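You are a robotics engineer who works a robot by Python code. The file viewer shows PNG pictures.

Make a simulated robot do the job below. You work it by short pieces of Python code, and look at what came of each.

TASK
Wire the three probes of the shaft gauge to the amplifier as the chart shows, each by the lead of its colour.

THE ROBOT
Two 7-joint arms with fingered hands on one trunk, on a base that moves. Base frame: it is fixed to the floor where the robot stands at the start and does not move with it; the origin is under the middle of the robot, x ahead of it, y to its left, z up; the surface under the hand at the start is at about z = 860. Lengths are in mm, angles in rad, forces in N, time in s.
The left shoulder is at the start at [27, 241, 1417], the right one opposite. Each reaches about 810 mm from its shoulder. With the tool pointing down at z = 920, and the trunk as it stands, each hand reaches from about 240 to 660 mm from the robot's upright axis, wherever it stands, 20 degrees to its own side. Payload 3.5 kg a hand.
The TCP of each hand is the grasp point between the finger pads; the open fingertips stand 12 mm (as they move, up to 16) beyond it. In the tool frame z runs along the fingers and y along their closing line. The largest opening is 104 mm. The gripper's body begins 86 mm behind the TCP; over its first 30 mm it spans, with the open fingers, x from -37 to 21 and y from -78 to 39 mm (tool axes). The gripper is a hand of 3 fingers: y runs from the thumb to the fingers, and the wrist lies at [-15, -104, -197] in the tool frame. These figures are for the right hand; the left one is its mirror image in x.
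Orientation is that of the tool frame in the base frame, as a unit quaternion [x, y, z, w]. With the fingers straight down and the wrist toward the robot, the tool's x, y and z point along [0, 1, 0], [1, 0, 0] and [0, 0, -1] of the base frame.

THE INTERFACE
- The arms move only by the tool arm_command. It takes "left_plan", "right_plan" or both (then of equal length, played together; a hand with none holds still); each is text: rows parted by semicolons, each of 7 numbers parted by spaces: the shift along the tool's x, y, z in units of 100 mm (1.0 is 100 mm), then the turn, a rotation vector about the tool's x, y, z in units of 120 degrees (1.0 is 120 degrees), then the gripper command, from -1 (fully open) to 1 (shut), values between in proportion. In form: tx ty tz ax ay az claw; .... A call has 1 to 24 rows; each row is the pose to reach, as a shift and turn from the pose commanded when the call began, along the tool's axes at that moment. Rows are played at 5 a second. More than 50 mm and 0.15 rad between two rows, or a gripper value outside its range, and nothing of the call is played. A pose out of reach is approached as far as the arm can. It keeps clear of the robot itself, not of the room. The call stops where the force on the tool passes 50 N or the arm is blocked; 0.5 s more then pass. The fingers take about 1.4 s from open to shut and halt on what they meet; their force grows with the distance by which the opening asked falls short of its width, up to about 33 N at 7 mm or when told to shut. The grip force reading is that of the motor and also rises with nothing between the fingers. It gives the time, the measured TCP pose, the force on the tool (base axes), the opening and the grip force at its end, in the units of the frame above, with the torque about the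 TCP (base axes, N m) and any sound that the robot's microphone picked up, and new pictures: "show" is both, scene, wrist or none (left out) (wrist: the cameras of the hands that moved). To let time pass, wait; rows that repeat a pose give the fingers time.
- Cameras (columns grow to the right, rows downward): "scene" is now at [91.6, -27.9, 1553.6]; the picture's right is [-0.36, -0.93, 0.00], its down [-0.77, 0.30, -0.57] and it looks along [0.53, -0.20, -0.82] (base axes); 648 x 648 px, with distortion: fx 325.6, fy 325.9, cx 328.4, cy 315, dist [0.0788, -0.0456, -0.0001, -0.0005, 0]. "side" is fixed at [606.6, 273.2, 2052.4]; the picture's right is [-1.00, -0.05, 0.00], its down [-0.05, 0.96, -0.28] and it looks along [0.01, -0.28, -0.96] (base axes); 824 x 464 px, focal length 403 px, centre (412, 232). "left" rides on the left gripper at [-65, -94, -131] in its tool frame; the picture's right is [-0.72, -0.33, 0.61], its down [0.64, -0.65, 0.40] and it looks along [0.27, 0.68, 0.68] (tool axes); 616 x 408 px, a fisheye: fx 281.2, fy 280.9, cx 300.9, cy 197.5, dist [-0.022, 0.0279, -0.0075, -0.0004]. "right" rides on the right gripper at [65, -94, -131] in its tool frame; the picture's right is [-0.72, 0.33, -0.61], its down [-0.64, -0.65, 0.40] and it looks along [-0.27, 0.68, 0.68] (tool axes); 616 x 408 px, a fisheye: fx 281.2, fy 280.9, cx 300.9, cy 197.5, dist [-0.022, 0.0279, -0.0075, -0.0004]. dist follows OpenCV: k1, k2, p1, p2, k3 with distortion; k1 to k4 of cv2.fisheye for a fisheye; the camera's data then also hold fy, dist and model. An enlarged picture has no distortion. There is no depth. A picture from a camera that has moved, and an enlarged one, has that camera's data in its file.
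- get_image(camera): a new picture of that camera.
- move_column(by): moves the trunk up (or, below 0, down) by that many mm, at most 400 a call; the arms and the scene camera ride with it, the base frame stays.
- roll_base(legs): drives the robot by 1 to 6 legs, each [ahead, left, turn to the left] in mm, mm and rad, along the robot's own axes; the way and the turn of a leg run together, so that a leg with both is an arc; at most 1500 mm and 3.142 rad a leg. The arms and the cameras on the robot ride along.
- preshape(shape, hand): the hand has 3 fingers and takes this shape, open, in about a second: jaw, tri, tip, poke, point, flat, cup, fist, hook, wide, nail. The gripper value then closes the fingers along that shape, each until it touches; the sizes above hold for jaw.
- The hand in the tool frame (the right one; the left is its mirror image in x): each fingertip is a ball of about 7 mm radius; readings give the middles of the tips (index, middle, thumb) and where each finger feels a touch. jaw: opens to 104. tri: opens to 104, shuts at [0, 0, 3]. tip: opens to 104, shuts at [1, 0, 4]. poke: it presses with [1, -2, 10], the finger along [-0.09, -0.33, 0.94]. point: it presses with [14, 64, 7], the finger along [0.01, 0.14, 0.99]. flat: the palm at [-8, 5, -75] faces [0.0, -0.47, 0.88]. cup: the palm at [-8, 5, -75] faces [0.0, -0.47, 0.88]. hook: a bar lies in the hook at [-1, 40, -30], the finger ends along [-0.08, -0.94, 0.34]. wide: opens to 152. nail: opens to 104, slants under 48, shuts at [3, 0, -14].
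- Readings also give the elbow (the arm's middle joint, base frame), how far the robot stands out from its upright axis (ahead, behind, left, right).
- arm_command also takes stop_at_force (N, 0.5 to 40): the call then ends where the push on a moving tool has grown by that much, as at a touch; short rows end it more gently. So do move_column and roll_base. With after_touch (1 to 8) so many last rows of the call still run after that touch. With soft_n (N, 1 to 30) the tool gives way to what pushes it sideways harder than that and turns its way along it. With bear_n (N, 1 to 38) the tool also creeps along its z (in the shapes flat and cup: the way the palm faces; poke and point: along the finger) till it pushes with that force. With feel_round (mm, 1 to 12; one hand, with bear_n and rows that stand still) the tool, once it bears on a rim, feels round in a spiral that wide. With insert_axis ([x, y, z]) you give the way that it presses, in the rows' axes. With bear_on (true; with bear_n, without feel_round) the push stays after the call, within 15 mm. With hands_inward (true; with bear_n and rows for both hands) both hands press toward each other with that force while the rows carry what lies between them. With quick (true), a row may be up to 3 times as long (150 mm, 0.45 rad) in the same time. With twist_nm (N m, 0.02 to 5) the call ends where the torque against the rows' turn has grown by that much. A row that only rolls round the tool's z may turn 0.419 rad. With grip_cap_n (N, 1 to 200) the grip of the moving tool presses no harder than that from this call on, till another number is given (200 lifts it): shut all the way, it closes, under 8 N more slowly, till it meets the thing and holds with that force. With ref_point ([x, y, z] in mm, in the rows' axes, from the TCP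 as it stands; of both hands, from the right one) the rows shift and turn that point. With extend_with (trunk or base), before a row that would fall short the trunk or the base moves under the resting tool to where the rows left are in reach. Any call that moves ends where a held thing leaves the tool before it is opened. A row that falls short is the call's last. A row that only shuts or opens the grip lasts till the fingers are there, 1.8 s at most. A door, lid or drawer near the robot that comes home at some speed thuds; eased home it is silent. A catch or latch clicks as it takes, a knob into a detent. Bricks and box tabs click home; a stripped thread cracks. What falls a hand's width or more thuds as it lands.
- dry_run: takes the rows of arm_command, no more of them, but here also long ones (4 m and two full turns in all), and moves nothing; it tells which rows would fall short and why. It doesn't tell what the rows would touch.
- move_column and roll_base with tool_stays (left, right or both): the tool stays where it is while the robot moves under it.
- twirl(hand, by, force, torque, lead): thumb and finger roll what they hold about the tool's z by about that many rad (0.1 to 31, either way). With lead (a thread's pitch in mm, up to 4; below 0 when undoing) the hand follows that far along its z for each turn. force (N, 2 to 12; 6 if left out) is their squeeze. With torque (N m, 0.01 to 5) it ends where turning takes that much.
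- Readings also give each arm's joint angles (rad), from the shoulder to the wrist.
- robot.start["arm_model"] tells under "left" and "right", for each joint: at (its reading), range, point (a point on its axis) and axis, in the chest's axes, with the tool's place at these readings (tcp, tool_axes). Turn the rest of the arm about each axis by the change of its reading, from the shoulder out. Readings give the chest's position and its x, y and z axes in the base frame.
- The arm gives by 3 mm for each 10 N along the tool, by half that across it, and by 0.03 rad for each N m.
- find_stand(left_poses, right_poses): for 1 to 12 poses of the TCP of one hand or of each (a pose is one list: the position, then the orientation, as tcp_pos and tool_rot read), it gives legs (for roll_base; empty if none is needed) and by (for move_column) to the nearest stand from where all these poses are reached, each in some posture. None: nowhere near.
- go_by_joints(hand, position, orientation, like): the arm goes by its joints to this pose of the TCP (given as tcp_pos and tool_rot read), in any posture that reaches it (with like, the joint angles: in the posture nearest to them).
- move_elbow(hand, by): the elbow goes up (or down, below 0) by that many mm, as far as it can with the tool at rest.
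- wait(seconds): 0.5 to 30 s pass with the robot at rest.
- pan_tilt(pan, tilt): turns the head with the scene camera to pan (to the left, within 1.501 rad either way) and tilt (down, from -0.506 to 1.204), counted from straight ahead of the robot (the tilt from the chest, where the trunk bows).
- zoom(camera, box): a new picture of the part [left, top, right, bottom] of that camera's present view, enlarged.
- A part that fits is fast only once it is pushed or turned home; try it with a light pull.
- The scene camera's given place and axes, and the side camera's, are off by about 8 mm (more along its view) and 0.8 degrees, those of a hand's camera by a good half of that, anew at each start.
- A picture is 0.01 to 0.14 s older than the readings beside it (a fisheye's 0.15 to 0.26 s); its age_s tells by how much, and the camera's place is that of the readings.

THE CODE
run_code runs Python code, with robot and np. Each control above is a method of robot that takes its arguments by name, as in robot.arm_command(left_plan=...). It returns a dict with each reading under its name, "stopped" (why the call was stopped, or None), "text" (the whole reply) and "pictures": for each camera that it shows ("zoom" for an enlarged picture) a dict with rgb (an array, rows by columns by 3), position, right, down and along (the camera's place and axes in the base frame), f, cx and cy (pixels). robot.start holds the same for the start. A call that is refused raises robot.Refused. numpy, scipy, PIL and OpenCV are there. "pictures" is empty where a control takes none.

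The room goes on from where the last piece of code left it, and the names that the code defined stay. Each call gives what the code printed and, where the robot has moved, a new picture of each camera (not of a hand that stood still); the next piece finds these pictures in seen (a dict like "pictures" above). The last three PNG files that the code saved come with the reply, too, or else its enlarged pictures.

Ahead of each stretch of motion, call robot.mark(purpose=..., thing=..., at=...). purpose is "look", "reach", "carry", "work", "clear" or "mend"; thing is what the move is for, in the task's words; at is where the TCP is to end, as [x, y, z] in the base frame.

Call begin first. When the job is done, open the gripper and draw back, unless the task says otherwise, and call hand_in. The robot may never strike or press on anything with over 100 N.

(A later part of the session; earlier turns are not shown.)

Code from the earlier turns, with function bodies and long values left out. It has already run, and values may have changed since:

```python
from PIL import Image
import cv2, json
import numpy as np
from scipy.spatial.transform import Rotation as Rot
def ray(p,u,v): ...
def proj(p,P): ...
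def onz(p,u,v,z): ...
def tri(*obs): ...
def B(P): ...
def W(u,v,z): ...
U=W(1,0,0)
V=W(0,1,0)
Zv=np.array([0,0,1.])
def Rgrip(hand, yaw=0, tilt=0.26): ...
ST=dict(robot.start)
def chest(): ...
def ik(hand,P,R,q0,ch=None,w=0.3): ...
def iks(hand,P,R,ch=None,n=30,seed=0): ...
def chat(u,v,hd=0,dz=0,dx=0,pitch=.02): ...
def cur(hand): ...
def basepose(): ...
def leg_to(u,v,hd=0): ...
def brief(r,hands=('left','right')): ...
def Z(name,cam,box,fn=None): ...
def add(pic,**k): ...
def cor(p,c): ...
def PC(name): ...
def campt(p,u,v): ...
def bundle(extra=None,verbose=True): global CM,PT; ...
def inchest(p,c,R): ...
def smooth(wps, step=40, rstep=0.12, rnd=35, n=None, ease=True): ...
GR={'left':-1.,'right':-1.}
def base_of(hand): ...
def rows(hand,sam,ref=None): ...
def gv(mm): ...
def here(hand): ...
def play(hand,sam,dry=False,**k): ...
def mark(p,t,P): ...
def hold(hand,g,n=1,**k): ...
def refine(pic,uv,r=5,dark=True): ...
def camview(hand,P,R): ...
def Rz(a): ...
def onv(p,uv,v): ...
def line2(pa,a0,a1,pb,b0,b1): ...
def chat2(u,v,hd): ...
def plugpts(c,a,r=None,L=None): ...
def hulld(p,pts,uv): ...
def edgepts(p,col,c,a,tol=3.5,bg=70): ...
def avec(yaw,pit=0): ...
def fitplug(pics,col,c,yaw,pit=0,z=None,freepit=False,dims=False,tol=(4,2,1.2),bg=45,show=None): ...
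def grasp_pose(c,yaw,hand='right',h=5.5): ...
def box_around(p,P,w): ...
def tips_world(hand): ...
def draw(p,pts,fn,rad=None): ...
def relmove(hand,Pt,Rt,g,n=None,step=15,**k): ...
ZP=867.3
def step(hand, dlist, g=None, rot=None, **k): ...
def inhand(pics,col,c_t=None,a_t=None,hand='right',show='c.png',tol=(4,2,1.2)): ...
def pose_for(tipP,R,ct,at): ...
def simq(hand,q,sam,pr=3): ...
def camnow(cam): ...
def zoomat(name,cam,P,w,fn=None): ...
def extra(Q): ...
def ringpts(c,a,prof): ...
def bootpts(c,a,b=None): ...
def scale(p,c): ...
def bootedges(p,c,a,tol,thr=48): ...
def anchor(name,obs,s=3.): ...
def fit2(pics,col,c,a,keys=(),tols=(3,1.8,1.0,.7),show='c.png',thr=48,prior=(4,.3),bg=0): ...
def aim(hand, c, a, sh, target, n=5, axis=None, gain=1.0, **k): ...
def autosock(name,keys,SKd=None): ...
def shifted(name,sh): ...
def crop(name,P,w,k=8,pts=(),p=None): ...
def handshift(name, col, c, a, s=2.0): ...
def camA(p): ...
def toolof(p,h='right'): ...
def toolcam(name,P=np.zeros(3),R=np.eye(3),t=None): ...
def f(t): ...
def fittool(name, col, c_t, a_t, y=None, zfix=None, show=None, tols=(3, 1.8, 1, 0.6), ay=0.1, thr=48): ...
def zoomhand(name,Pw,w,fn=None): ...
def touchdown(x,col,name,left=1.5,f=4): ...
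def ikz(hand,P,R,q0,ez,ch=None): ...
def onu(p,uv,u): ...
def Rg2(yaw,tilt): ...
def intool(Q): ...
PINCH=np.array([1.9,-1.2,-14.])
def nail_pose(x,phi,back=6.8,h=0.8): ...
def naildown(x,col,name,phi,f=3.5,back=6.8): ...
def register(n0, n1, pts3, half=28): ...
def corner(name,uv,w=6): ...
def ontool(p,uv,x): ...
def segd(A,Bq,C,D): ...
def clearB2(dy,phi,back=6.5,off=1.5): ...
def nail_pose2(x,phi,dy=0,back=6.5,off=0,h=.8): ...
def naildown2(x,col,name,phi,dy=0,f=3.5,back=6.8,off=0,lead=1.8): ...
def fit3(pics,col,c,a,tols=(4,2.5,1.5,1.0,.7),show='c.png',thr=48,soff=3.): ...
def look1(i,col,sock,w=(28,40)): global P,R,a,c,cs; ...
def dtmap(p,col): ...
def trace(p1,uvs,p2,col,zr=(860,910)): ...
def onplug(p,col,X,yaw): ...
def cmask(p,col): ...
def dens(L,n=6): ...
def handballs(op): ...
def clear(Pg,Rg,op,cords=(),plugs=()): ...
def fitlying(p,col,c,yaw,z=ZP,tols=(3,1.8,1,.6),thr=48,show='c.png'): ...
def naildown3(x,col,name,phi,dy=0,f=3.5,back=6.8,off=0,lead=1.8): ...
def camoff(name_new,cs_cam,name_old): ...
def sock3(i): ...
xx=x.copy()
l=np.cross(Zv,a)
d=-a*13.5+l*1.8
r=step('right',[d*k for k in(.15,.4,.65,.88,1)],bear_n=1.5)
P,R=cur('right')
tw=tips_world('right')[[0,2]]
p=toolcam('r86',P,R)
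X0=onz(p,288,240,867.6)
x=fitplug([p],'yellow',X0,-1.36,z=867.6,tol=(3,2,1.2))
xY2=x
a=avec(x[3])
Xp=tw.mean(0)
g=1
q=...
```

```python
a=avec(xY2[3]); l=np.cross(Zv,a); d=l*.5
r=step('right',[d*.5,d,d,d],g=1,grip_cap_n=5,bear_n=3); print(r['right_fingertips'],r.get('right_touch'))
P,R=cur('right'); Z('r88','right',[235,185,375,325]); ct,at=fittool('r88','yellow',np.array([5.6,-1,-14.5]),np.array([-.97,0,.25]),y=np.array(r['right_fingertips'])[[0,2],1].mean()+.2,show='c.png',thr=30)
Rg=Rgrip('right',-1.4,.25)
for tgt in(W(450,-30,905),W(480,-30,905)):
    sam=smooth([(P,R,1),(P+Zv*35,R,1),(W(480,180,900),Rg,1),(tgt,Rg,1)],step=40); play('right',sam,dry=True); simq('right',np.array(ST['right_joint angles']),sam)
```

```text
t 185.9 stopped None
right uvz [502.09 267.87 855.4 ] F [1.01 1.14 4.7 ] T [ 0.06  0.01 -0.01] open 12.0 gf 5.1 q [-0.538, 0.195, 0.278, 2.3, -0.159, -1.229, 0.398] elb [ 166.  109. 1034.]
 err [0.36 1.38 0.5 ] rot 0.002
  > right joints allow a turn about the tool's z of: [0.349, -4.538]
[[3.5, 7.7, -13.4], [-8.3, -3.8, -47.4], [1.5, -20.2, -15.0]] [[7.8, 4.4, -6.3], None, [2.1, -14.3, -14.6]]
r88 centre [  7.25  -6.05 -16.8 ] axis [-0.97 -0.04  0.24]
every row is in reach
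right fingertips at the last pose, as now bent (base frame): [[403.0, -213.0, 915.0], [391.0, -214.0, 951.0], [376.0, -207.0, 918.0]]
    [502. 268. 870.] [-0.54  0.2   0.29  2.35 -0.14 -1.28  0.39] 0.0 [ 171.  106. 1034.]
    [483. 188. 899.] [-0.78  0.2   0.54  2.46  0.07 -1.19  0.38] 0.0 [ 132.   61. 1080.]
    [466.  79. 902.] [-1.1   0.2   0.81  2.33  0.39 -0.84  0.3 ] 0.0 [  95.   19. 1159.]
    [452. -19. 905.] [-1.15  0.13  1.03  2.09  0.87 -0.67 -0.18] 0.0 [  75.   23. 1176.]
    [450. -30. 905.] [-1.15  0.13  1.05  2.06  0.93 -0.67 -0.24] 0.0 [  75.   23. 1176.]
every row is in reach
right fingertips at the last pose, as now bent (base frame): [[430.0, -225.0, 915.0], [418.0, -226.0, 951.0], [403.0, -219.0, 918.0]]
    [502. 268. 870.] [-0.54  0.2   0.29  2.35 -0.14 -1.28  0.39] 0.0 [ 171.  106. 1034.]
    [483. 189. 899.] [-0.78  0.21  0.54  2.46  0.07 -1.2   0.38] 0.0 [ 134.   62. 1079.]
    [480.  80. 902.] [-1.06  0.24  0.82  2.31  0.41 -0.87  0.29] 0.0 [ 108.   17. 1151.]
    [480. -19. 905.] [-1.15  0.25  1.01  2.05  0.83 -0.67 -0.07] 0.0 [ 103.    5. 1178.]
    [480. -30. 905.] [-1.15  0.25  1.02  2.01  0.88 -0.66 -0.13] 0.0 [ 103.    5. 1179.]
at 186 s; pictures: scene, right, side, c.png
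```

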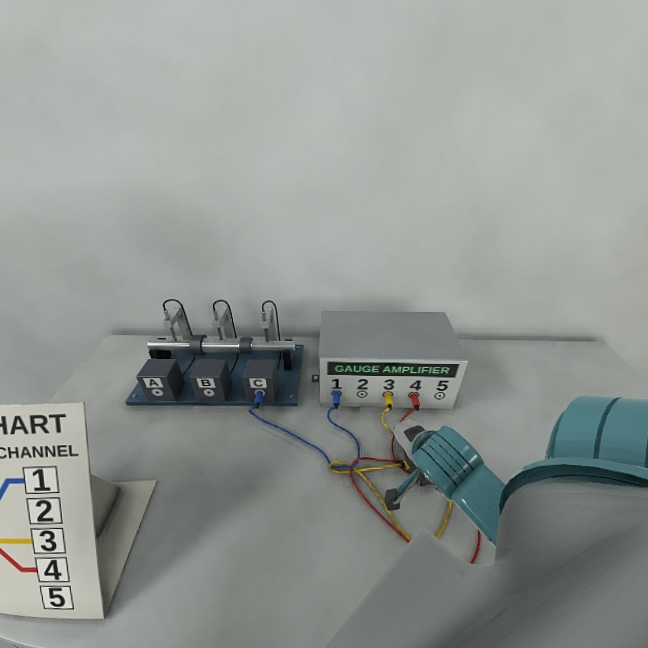

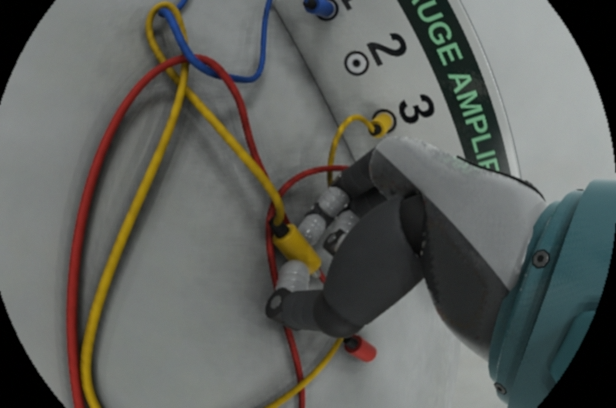

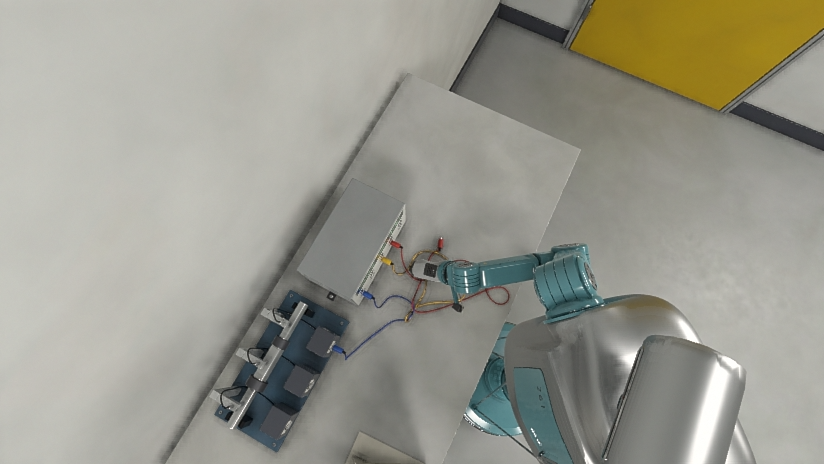

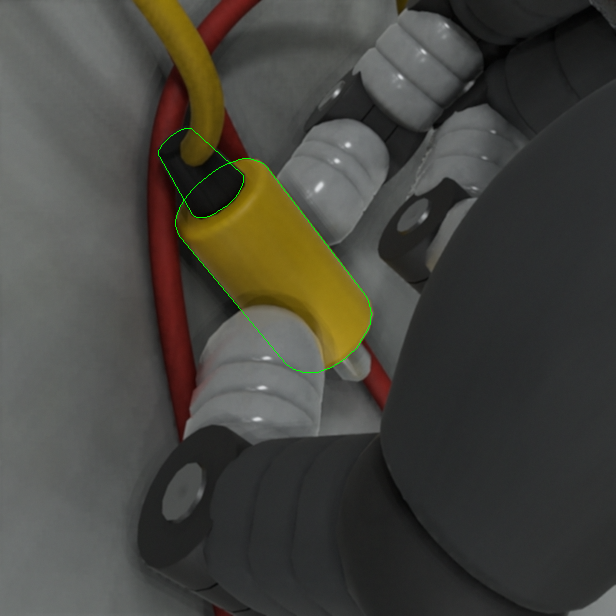

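```python
a=R@at; ah=a*[1,1,0]
mark('carry','second yellow plug, drawing its cord through the other leads',W(470,-20,900))
r=step('right',[Zv*3,Zv*9+ah*1,Zv*16+ah*4,Zv*22+ah*10,Zv*26+ah*15],grip_cap_n=14); print(r['right_fingertips'],r.get('right_touch'))
P,R=cur('right'); Z('r89','right',[235,185,375,325]); ct,at=fittool('r89','yellow',ct,at,y=np.array(r['right_fingertips'])[[0,2],1].mean()+.2,show='c.png',thr=30)
Z('r90','right',[170,120,430,380],'b.png')
```

```text
t 187.4 stopped None
right uvz [503.52 252.31 881.1 ] F [-0.61  0.6  -0.1 ] T [-0.01  0.    0.  ] open 5.3 gf 5.8 q [-0.579, 0.255, 0.339, 2.374, -0.073, -1.286, 0.4] elb [ 176.   90. 1041.]
 err [-1.56 -0.86 -0.3 ] rot 0.003
  > right joints allow a turn about the tool's z of: [0.698, -2.793]
[[4.2, 9.9, -12.5], [-9.0, -3.3, -58.5], [2.9, -14.0, -14.2]] [[3.7, 5.8, -12.6], None, [2.7, -8.3, -15.6]]
r89 centre [  7.89  -1.82 -17.11] axis [-0.98 -0.02  0.2 ]
at 188 s; pictures: scene, right, side, c.png, b.png
```

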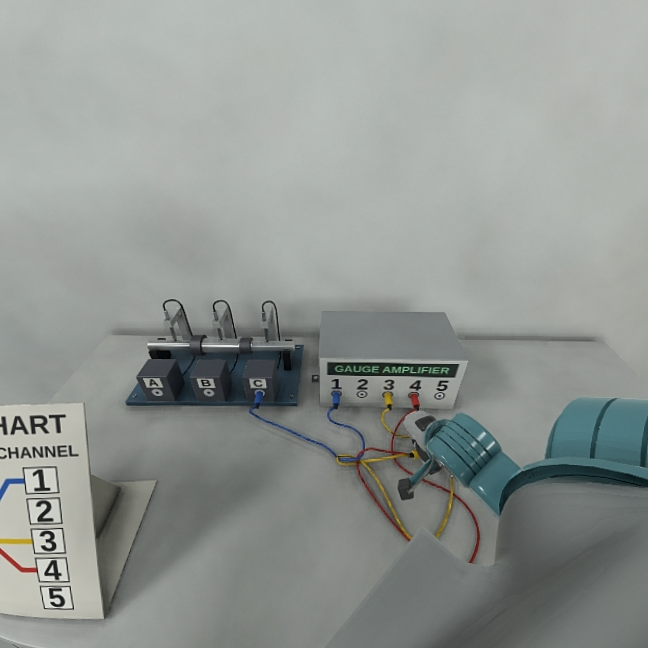

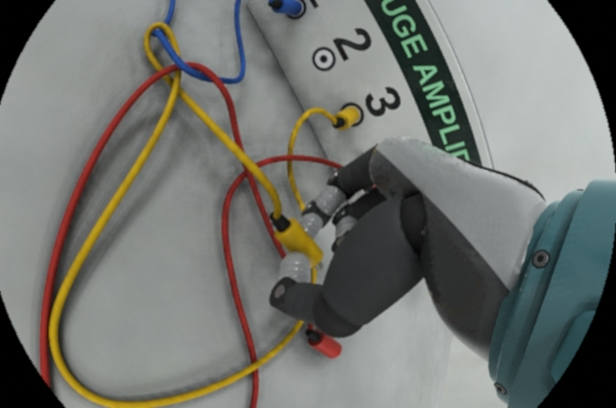

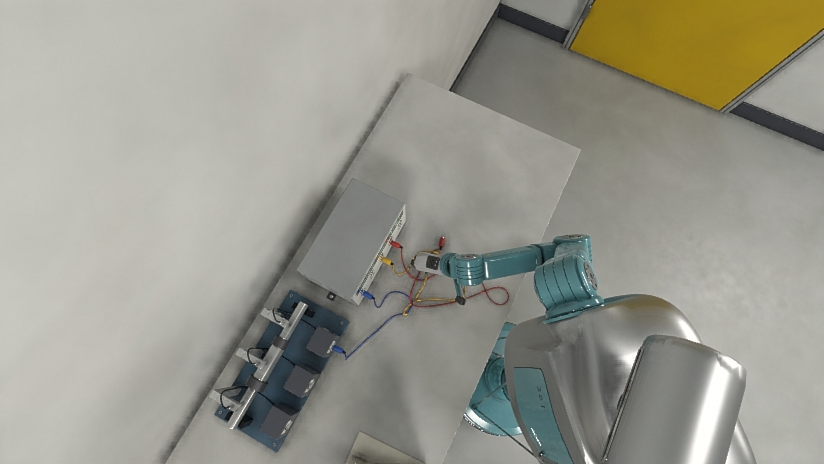

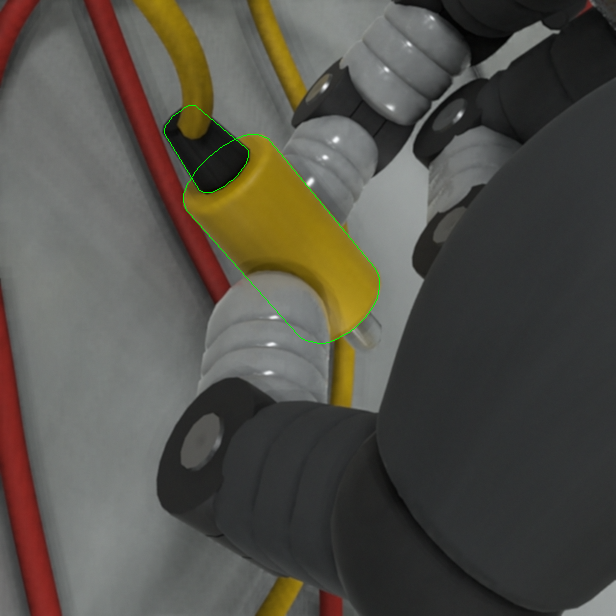

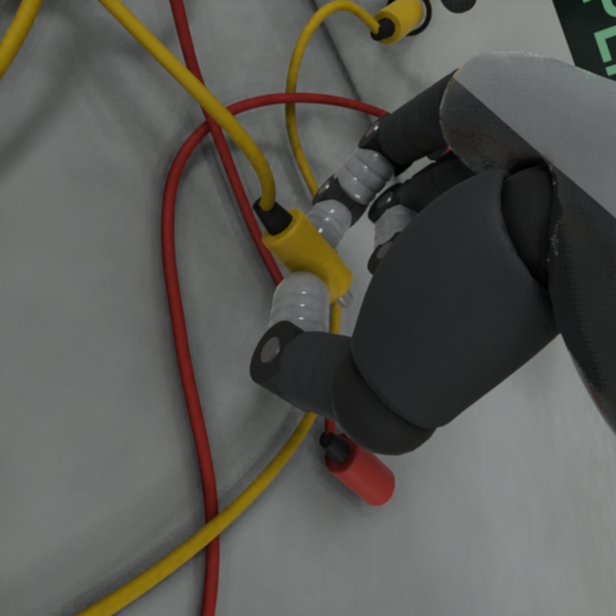

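```python
P,R=cur('right'); Rg=Rgrip('right',-1.45,.22)
sam=smooth([(P,R,1),(W(485,175,884),Rg,1)],step=14)
r=play('right',sam); print(r['right_fingertips'],r.get('right_touch'))
P,R=cur('right'); Z('r91','right',[235,185,375,325]); ct,at=fittool('r91','yellow',ct,at,y=np.array(r['right_fingertips'])[[0,2],1].mean()+.2,show='c.png',thr=30)
zoomat('s91','scene',W(490,330,867),75,'a.png'); zoomat('l91','left',W(490,350,867),36,'b.png')
```

```text
t 189.6 stopped None
right uvz [485.37 176.69 883.8 ] F [0.55 0.48 0.  ] T [ 0.02  0.02 -0.03] open 5.3 gf 6.4 q [-0.796, 0.225, 0.555, 2.395, 0.082, -1.154, 0.449] elb [ 136.   59. 1083.]
 err [ 0.37  1.69 -0.2 ] rot 0.009
  > right joints allow a turn about the tool's z of: [0.524, -3.665]
[[4.2, 9.9, -12.5], [-8.7, -2.3, -59.1], [2.9, -14.0, -14.2]] [[3.7, 6.0, -12.5], None, [2.8, -9.7, -14.6]]
r91 centre [  8.13  -1.84 -17.14] axis [-0.99 -0.02  0.15]
at 194 s; pictures: scene, right, side, c.png, a.png, b.png
```

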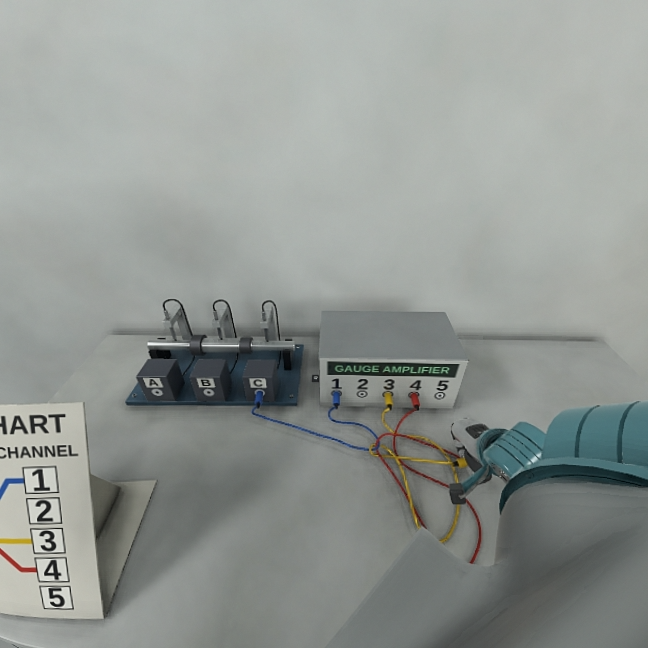

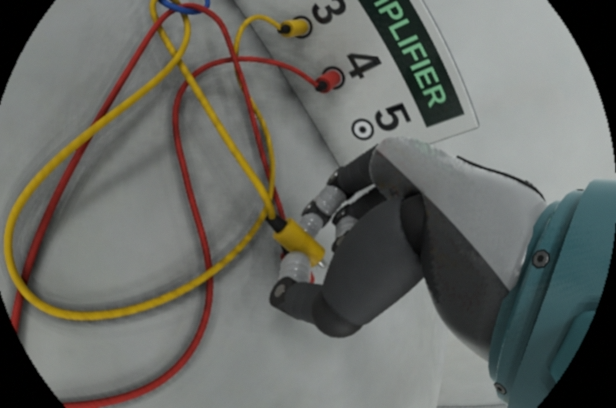

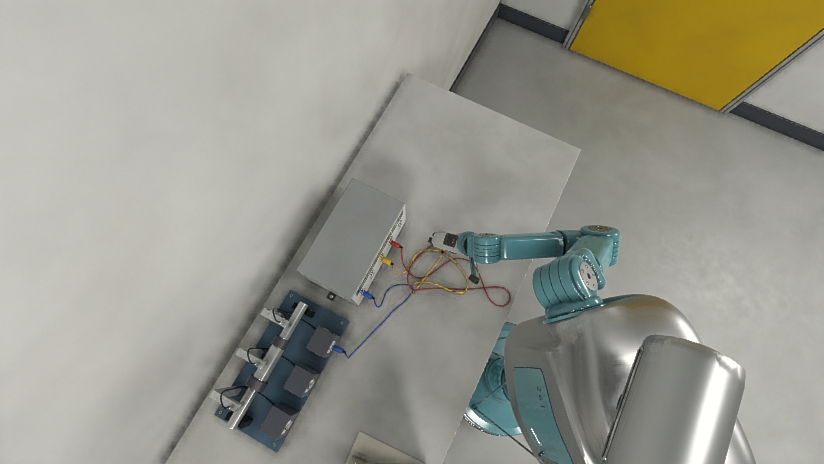

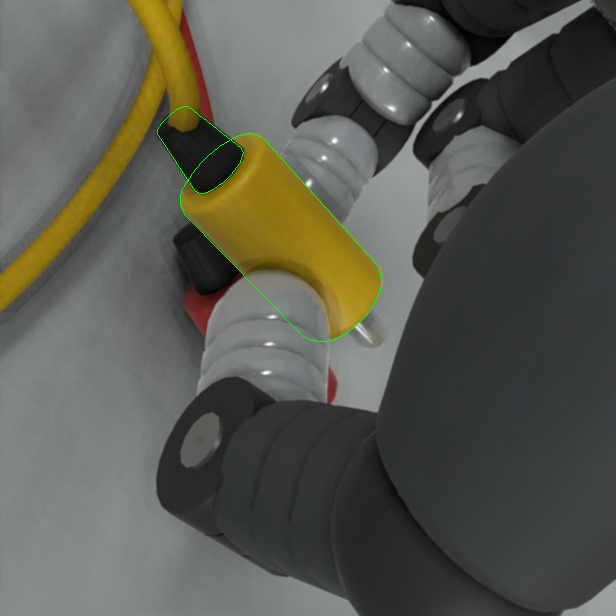

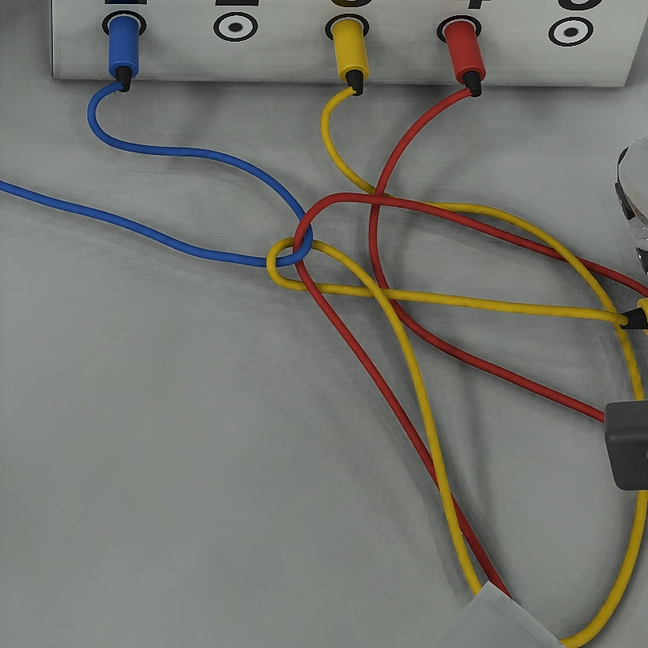

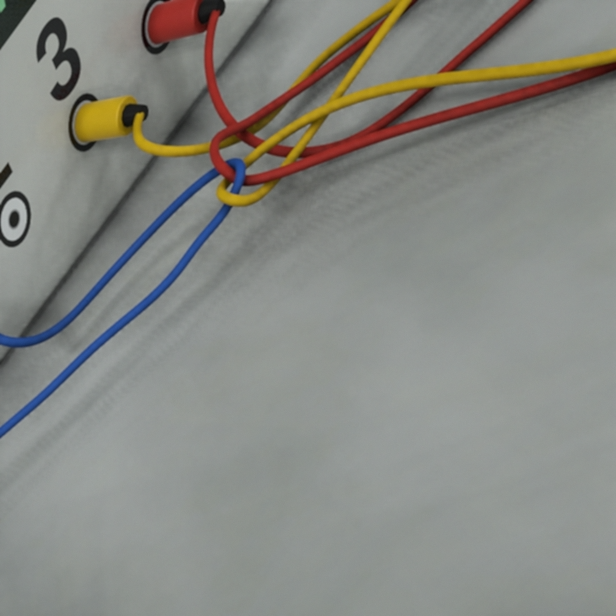

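```python
P,R=cur('right')
sam=smooth([(P,R,1),(W(478,95,884),R,1)],step=10,ease=False)
r=play('right',sam,stop_at_force=3); print(r['right_fingertips'],r.get('right_touch'))
P,R=cur('right'); Z('r92','right',[235,185,375,325]); ct,at=fittool('r92','yellow',ct,at,y=np.array(r['right_fingertips'])[[0,2],1].mean()+.2,show='c.png',thr=30)
zoomat('s92','scene',W(490,300,867),85,'a.png'); zoomat('l92','left',W(520,420,867),60,'b.png')
```

```text
t 200.9 stopped stopped in row 9 (right hand): the held thing left the tool; the commanded pose is now the measured one
right uvz [477.93  96.8  882.9 ] F [ 0.53 -0.42  0.4 ] T [ 0.01  0.02 -0.01] open 0.0 gf 14.0 q [-0.977, 0.215, 0.75, 2.29, 0.318, -0.916, 0.342] elb [ 108.   30. 1127.]
 err [-0.07  1.8  -1.1 ] rot 0.0
  > right joints allow a turn about the tool's z of: [0.698, -4.887]
  > stopped in row 9 (right hand): the held thing left the tool; the commanded pose is now the measured one
[[5.0, 1.4, -14.7], [-8.7, -2.3, -59.1], [2.4, -9.1, -16.0]] None
Traceback (most recent call last):
  File "code153", line 4, in <module>
    P,R=cur('right'); Z('r92','right',[235,185,375,325]); ct,at=fittool('r92','yellow',ct,at,y=np.array(r['right_fingertips'])[[0,2],1].mean()+.2,show='c.png',thr=30)
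                                                                ~~~~~~~^^^^^^^^^^^^^^^^^^^^^^^^^^^^^^^^^^^^^^^^^^^^^^^^^^^^^^^^^^^^^^^^^^^^^^^^^^^^^^^^^^^^^^^^^^^^^^^
  File "code58", line 8, in fittool
    e1=edgepts(p,col,x[:3],ax(x),tl,0)[0]; e2=bootedges(p,x[:3],ax(x),tl,thr); sc=scale(p,x[:3])
       ~~~~~~~^^^^^^^^^^^^^^^^^^^^^^^^
  File "code26", line 30, in edgepts
    m=cmask(p,col); cs,_=cv2.findContours(m,cv2.RETR_LIST,cv2.CHAIN_APPROX_NONE); uv=np.vstack([x[:,0] for x in cs]).astype(float)
                                                                                     ~~~~~~~~~^^^^^^^^^^^^^^^^^^^^^^
ValueError: need at least one array to concatenate
at 202 s; pictures: scene, right, side, 565_zoom.png
```

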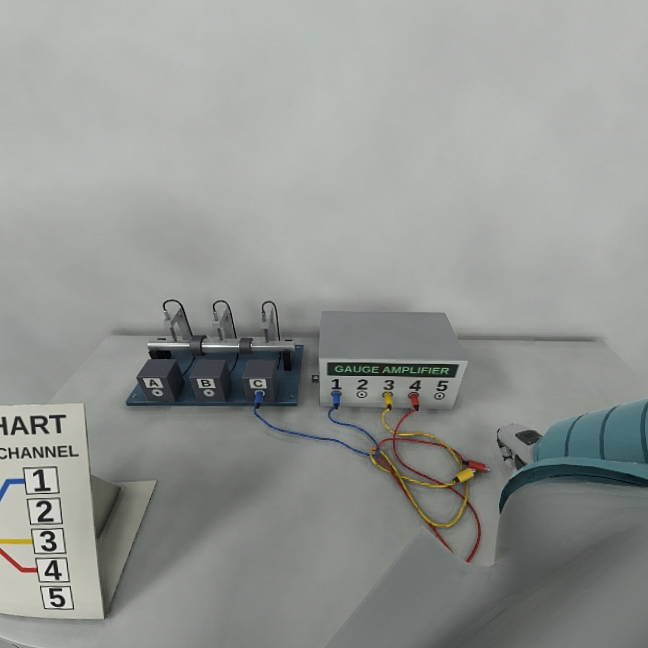

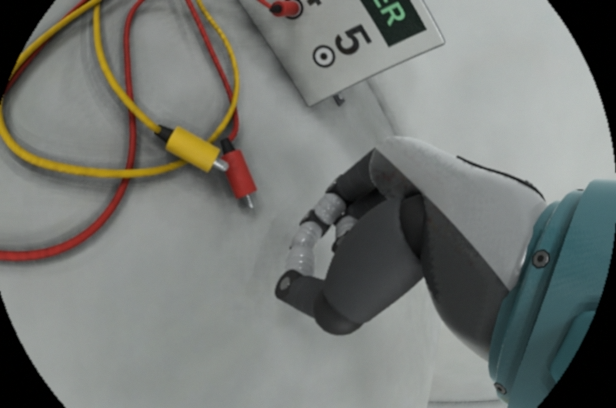

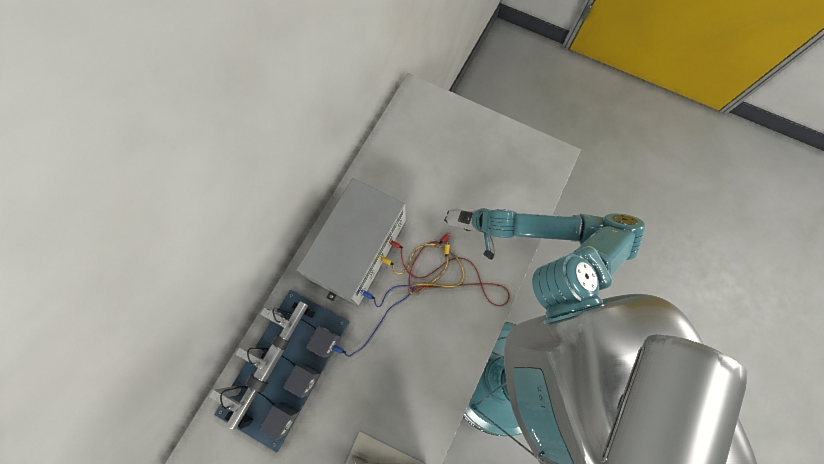

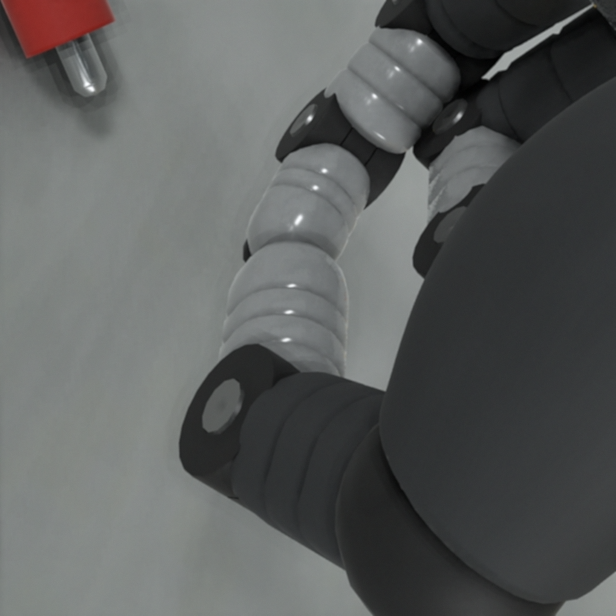

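```python
P,R=cur('right')
zoomat('s92','scene',W(480,270,867),75,'a.png'); Z('d19','side',[390,220,490,315],'b.png'); zoomat('l92','left',W(540,440,867),62,'c.png')
```

```text
at 202 s; pictures: a.png, b.png, c.png
```

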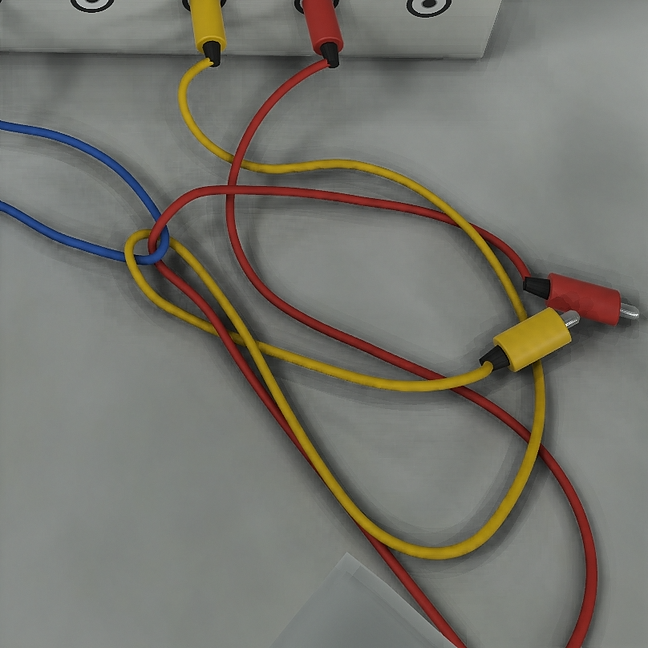

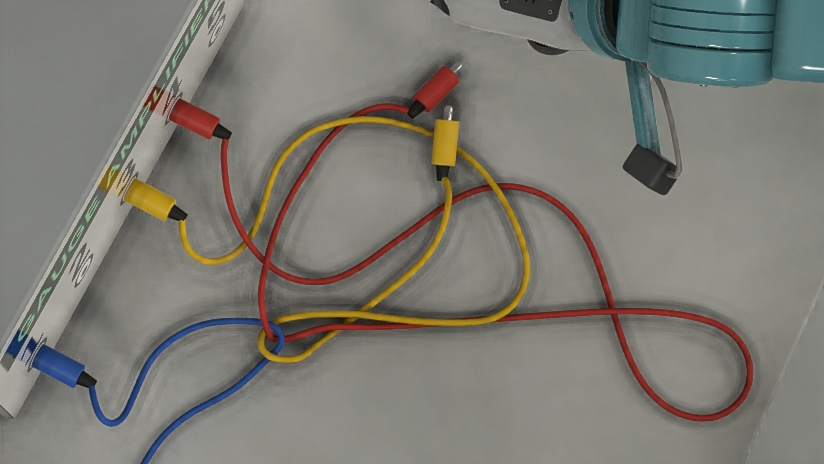

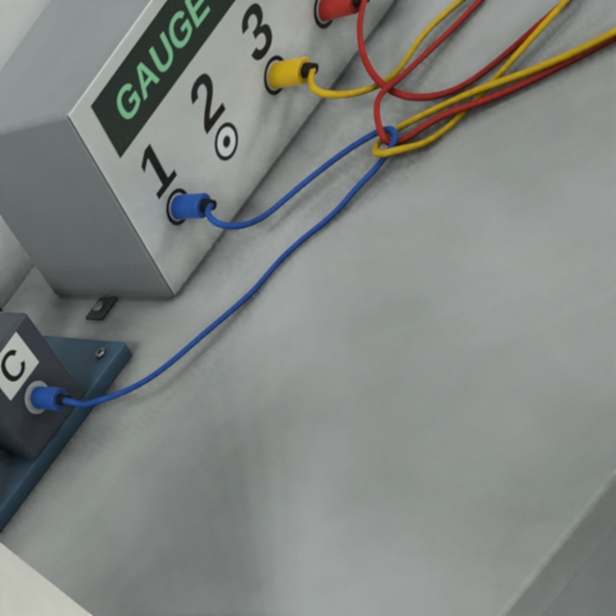

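```python
zoomat('s93','scene',W(480,180,867),28,'a.png'); ps=PC('s93'); pr=zoomhand('r93',W(483,180,868),62,'b.png')
Yg=onz(PC('s92'),532,340,871); Rg_=onz(PC('s92'),583,299,ZP); print(B(Yg),B(Rg_))
xR2=fitplug([ps],'red',Rg_,-1.9,z=ZP,tol=(6,3,1.5)); xr=fitplug([pr],'red',Rg_,-1.9,z=ZP,tol=(7,4,2,1.2))
pr_=dict(pr,position=pr['position']+xR2[:3]-xr[:3])
Yt,e=tri((PC('s92'),532,340),(pr_,*proj(pr_,Yg))); 
cY,aY,csY=fit3([ps,pr_],'yellow',Yg,avec(-1.05,.1),tols=(6,4,2.5,1.5,1,.7),show='c.png',soff=.5,thr=35)
```

```text
[475.2  183.55 871.  ] [496.31 153.62 867.3 ]
red uvz [496.35 154.01 867.3 ] yaw -1.868 pit 0.0 r,L [ 7.32 28.6 ] n [379] rms 0.12
red uvz [495.56 154.38 867.3 ] yaw -1.865 pit 0.0 r,L [ 7.33 28.6 ] n [270] rms 0.09
yellow centre [474.84 184.03 872.09] yaw -1.193 pitch 0.261 tip [483.14 163.1  878.09] offsets [ 0.1  -0.83]
at 202 s; pictures: a.png, b.png, c.png
```

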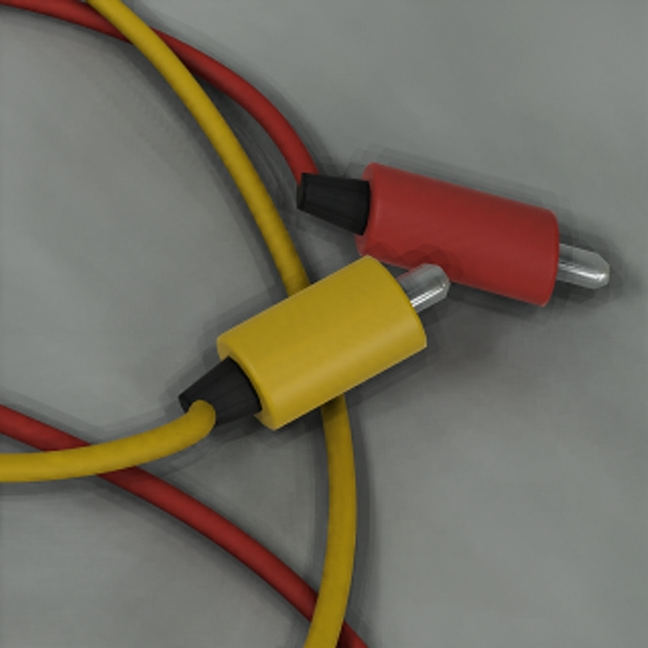

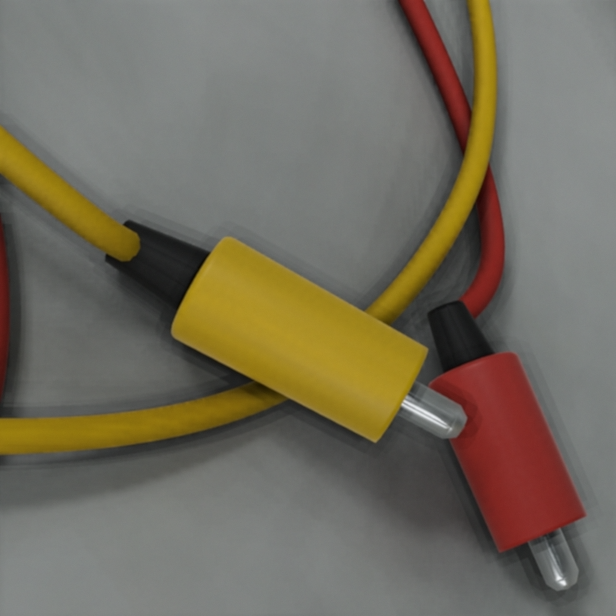

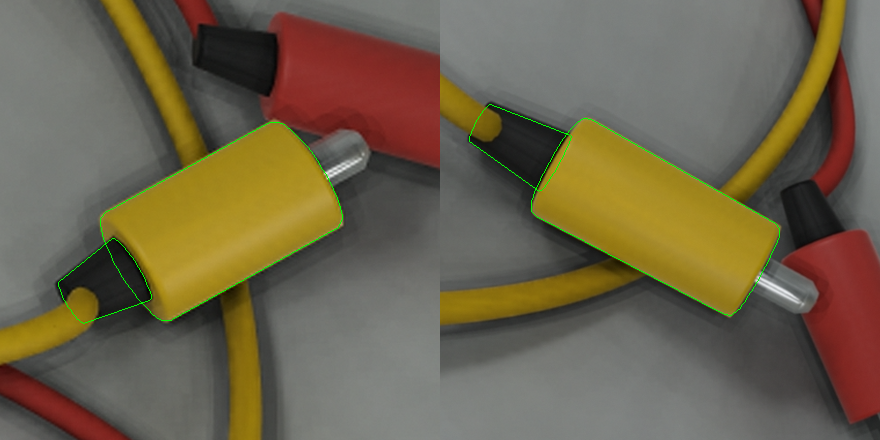

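```python
arc=np.array([onz(ps,*uv,z) for uv,z in(((110,20),867.5),((170,85),866),((225,155),864),((270,235),862.5),((298,290),862.3),((335,410),862.3),((342,480),863.5),((338,550),865.5),((325,620),867))])
r1s=np.array([onz(ps,*uv,862.3) for uv in((10,420),(100,465),(200,520),(300,597),(350,640))])
ah=avec(-1.193); l=np.cross(Zv,ah)
for C in(arc,r1s): print(np.c_[(C-cY)@ah,(C-cY)@l].round(1).tolist())
def pinch_pose(c,a,rel,back=7,off=0,dz=0):
    yaw=np.arctan2(a@V,a@U); Rg=Rgrip('right',yaw,rel+np.arcsin(a[2])); return c-a*back-Rg@np.array([3.0,-1.2,-14.3])-np.cross(Zv,avec(yaw))*off+Zv*dz,Rg
for rel in(.15,.22):
    Pg,Rg=pinch_pose(cY,aY,rel); print(rel,B(Pg),clear(Pg,Rg,23,[('arc',dens(arc)),('r1',dens(r1s))],[('R2',xR2[:3],avec(xR2[3]))]))
```

```text
[[6.8, 60.7], [9.6, 47.7], [11.3, 34.8], [10.0, 21.2], [8.2, 11.9], [0.6, -6.3], [-6.5, -16.1], [-15.4, -25.3], [-25.0, -33.6]]
[[-48.7, 10.4], [-39.8, -0.5], [-30.6, -13.1], [-23.7, -28.0], [-20.9, -35.8]]
0.15 [476.58 182.9  858.37] {'arc': -1.8, 'r1': 8.5, 'R2': 17.6, 'amp': 105.8, 'table': 3.0}
0.22 [476.88 182.14 858.99] {'arc': -1.8, 'r1': 8.0, 'R2': 17.5, 'amp': 106.2, 'table': 3.0}
at 202 s; pictures: none, as the robot has not moved
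```

```python
def pinch_pose(c,a,rel,back=7,off=0,dz=0,roll=0):
    yaw=np.arctan2(a@V,a@U); Rg=Rot.from_rotvec(a*roll).as_matrix()@Rgrip('right',yaw,rel+np.arcsin(a[2])); return c-a*back-Rg@np.array([3.0,-1.2,-14.3])-np.cross(Zv,avec(yaw))*off+Zv*dz,Rg
Pg,Rg=pinch_pose(cY,aY,.2,roll=-.06,dz=.5); print([B(Pg+Rg@np.array(t)) for t in([3,13,-14],[3,-15,-14.6])])
print(clear(Pg,Rg,21,[('arc',dens(arc)),('r1',dens(r1s))],[('R2',xR2[:3],avec(xR2[3]))]))
P,R=cur('right'); g=gv(22); Ph=Pg+Zv*22
sam=smooth([(P,R,gv(8)),(P*.5+Ph*.5+Zv*14,Rg,g),(Ph+Zv*6,Rg,g),(Ph,Rg,g)],step=20,rstep=.1,rnd=15)
simq('right',np.array(ST['right_joint angles']),sam)
mark('mend','second plug of the yellow lead, picked up again',Pg)
r=play('right',sam); print(r['right_fingertips'])
P,R=cur('right'); pr=zoomhand('r94',cY,60,'a.png'); zoomat('s94','scene',cY,28,'b.png')
c,a,_=fit3([pr],'yellow',cY,aY,tols=(6,4,2.5,1.5,1,.7),show='c.png',thr=35)
```

```text
[array([485.63, 195.21, 869.69]), array([459.43, 185.57, 871.85])]
{'arc': -0.4, 'r1': 10.1, 'R2': 17.2, 'amp': 105.5, 'table': 2.4}
    [478. 102. 884.] [-0.98  0.22  0.74  2.31  0.29 -0.94  0.33] 0.0 [ 111.   30. 1126.]
    [477. 135. 894.] [-0.94  0.26  0.59  2.41  0.07 -1.06  0.25] 0.0 [ 123.   32. 1116.]
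    [476. 181. 886.] [-0.8   0.24  0.43  2.43 -0.1  -1.18  0.23] 0.0 [ 134.   56. 1083.]
    [476. 182. 881.] [-0.8   0.23  0.42  2.42 -0.12 -1.17  0.23] 0.0 [ 133.   58. 1082.]
t 203.5 stopped None
right uvz [477.77 183.73 880.4 ] F [ 0.39 -0.37  0.6 ] T [ 0.03  0.01 -0.03] open 21.4 gf 0.2 q [-0.789, 0.218, 0.412, 2.412, -0.131, -1.162, 0.229] elb [ 133.   59. 1079.]
 err [ 1.72  1.68 -0.86] rot 0.005
  > right joints allow a turn about the tool's z of: [0.524, -2.793]
[[2.0, 18.1, -13.8], [-9.2, -2.9, -46.9], [3.1, -18.8, -15.0]]
yellow centre [442.07 205.97 899.9 ] yaw -1.027 pitch -0.141 tip [454.02 186.23 896.62] offsets []
at 204 s; pictures: scene, right, side, a.png, b.png, c.png
```

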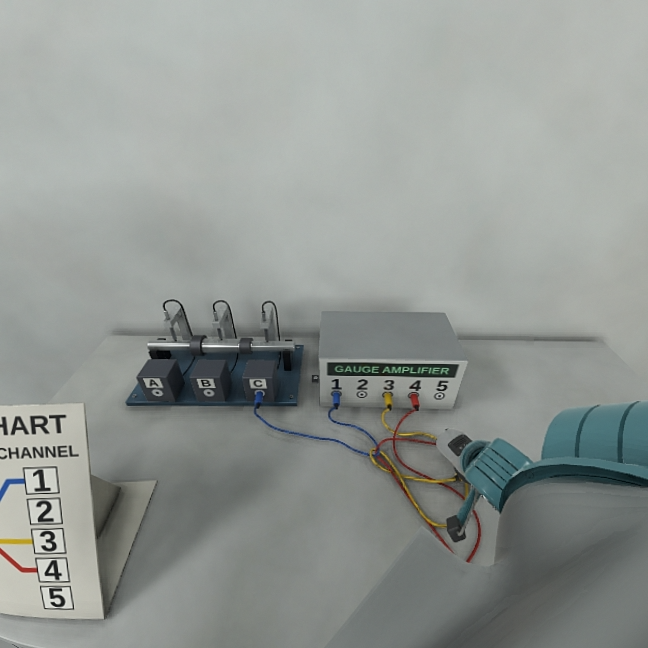

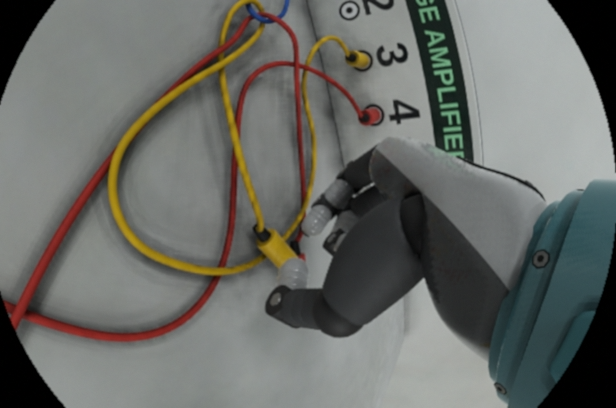

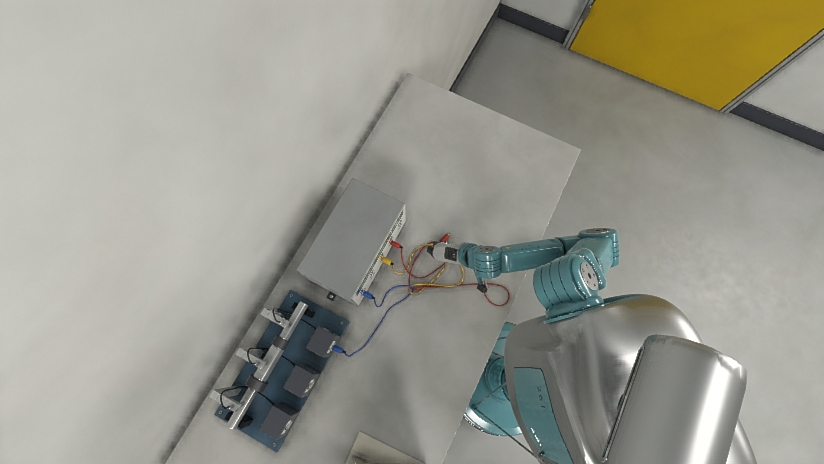

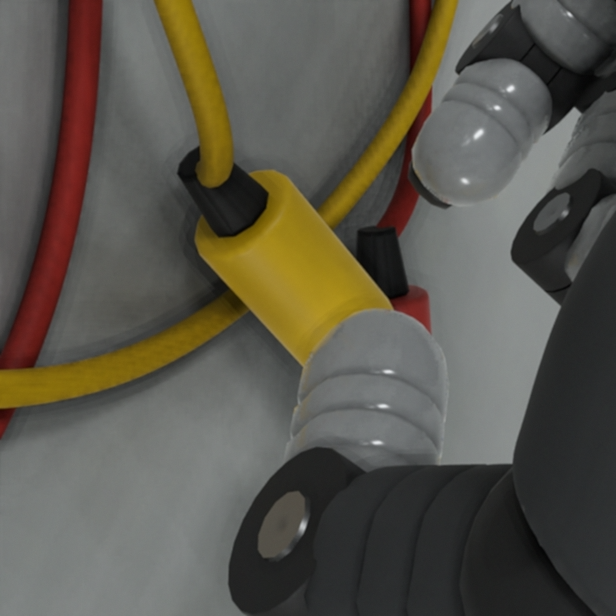

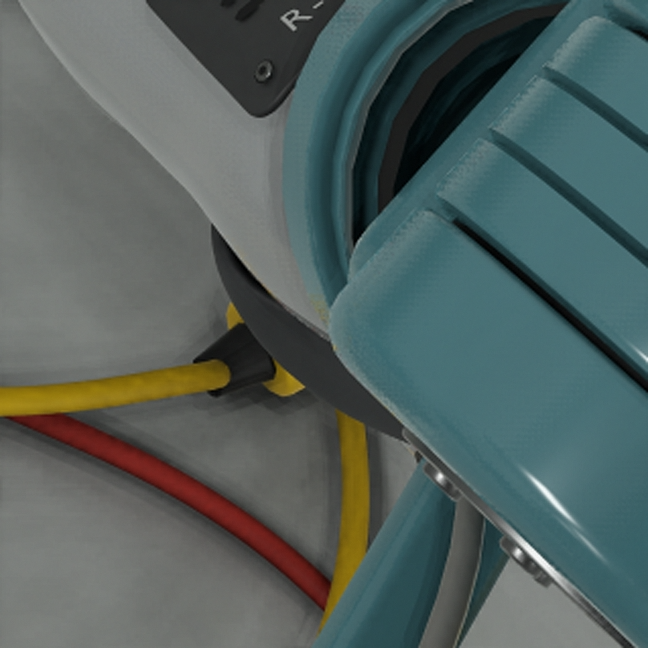

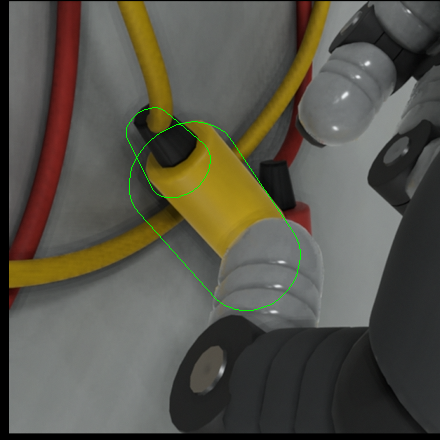

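```python
def overlay(p,c,a,fn):
    im=np.asarray(p['rgb']).astype(np.uint8).copy()
    for pts in(plugpts(c,a),bootpts(c,a)): cv2.polylines(im,[hulld(p,pts,np.zeros((1,2)))[1].round().astype(np.int32)],True,(0,255,0),1)
    Image.fromarray(im).save(fn)
overlay(pr,cY,aY,'a.png'); overlay(PC('s94'),cY,aY,'b.png'); print(proj(pr,cY-aY*14.3),proj(pr,cY-aY*23.8),scale(pr,cY))
```

```text
[234.77 240.6 ] [186.53 191.4 ] 7.61090253647463
at 204 s; pictures: a.png, b.png
```

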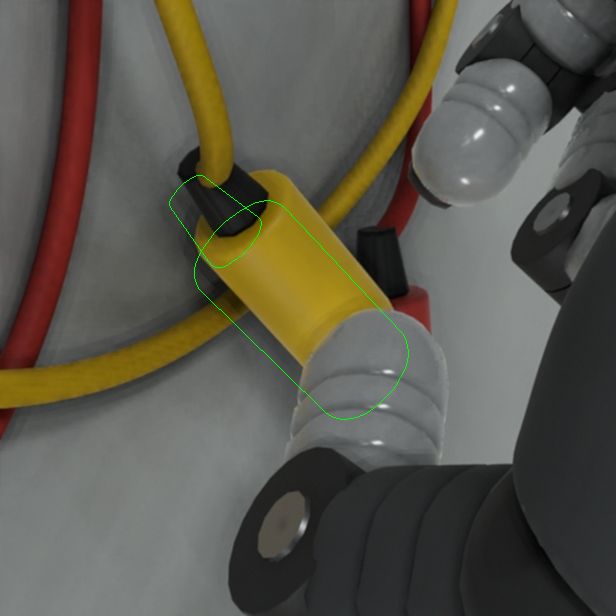

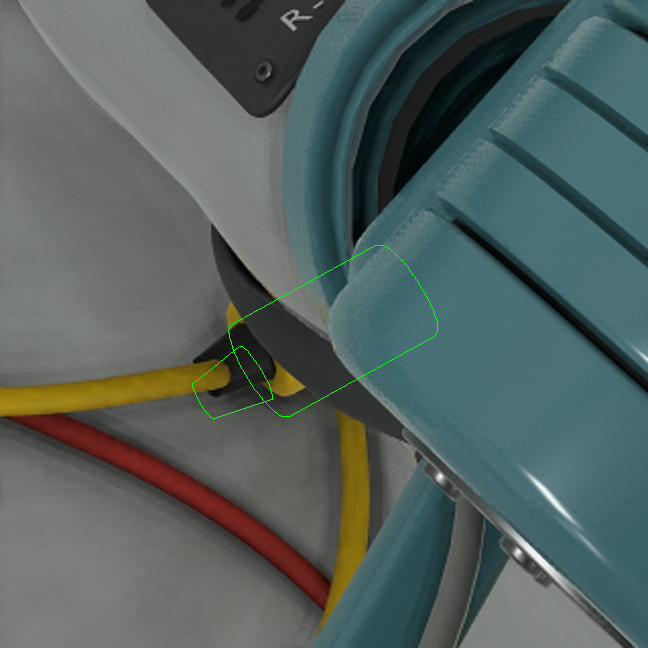

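```python
ps=PC('s94')
X1_,e1=tri((pr,240,209),(ps,254,351)); X2_,e2=tri((pr,194,163),(ps,204,378)); print(B(X1_),e1,B(X2_),e2)
c0=X1_+aY*14.3
c,a,cs=fit3([pr,ps],'yellow',c0,aY,tols=(1.2,.9,.7,.5),show='c.png',thr=35,soff=1.)
```

```text
[475.34 196.43 865.32] [1.7, 1.7] [471.65 204.94 863.35] [1.7, 1.7]
yellow centre [478.   186.94 869.97] yaw -1.15 pitch 0.126 tip [487.44 165.85 872.9 ] offsets [-3.74  1.01]
at 204 s; pictures: c.png
```

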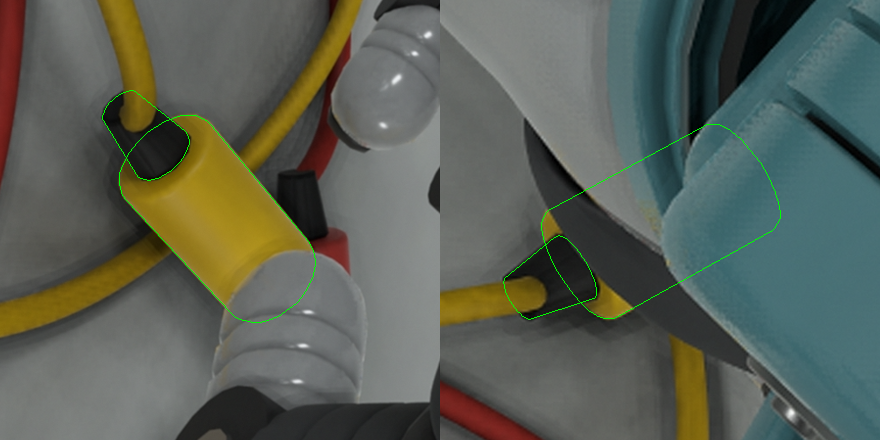

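```python
o_,d_=ray(pr,*proj(pr,c)); cY=o_+d_*(870.6-o_[2])/d_[2]; aY=avec(-1.17,.21); print(B(cY))
Pg,Rg=pinch_pose(cY,aY,.22,back=7.8,roll=-.05,dz=.8); P,R=cur('right'); g=GR['right']; d=Pg-P; dh=d-Zv*d[2]
sam=[(P+dh*min(1,k*1.8)+Zv*d[2]*k,Rg,g) for k in(.25,.55,.85,1.)]+[(Pg-Zv*k,Rg,g) for k in(1.2,2.4,3.6,4.8)]
r=play('right',sam,stop_at_force=2.5); print(r['right_fingertips'],r.get('right_touch'))
P,R=cur('right'); Z('r95','right',[245,195,365,315]); p=toolcam('r95',P,R); tw=tips_world('right')[[0,2]]; print([B(t) for t in tw]); overlay(p,cY,aY,'a.png')
```

```text
[477.26 187.41 870.6 ]
t 205.8 stopped stopped in row 8 (right hand): the force on the tool changed by as much as was asked; the commanded pose now lies on the row's line, as far along as the tool got
right uvz [478.06 186.4  856.6 ] F [ 0.12 -0.5   1.6 ] T [ 0.01 -0.02  0.01] open 22.9 gf 0.0 q [-0.792, 0.218, 0.4, 2.335, -0.106, -1.056, 0.229] elb [ 131.   62. 1082.]
 err [-0.11 -0.23  3.42] rot 0.005
  > right joints allow a turn about the tool's z of: [0.349, -2.443]
  > stopped in row 8 (right hand): the force on the tool changed by as much as was asked; the commanded pose now lies on the row's line, as far along as the tool got
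[[2.3, 20.1, -13.9], [-9.2, -2.9, -46.9], [2.4, -18.8, -15.0]] None
[array([494.18, 201.56, 867.23]), array([458.11, 187.25, 870.22])]
at 206 s; pictures: scene, right, side, a.png
```

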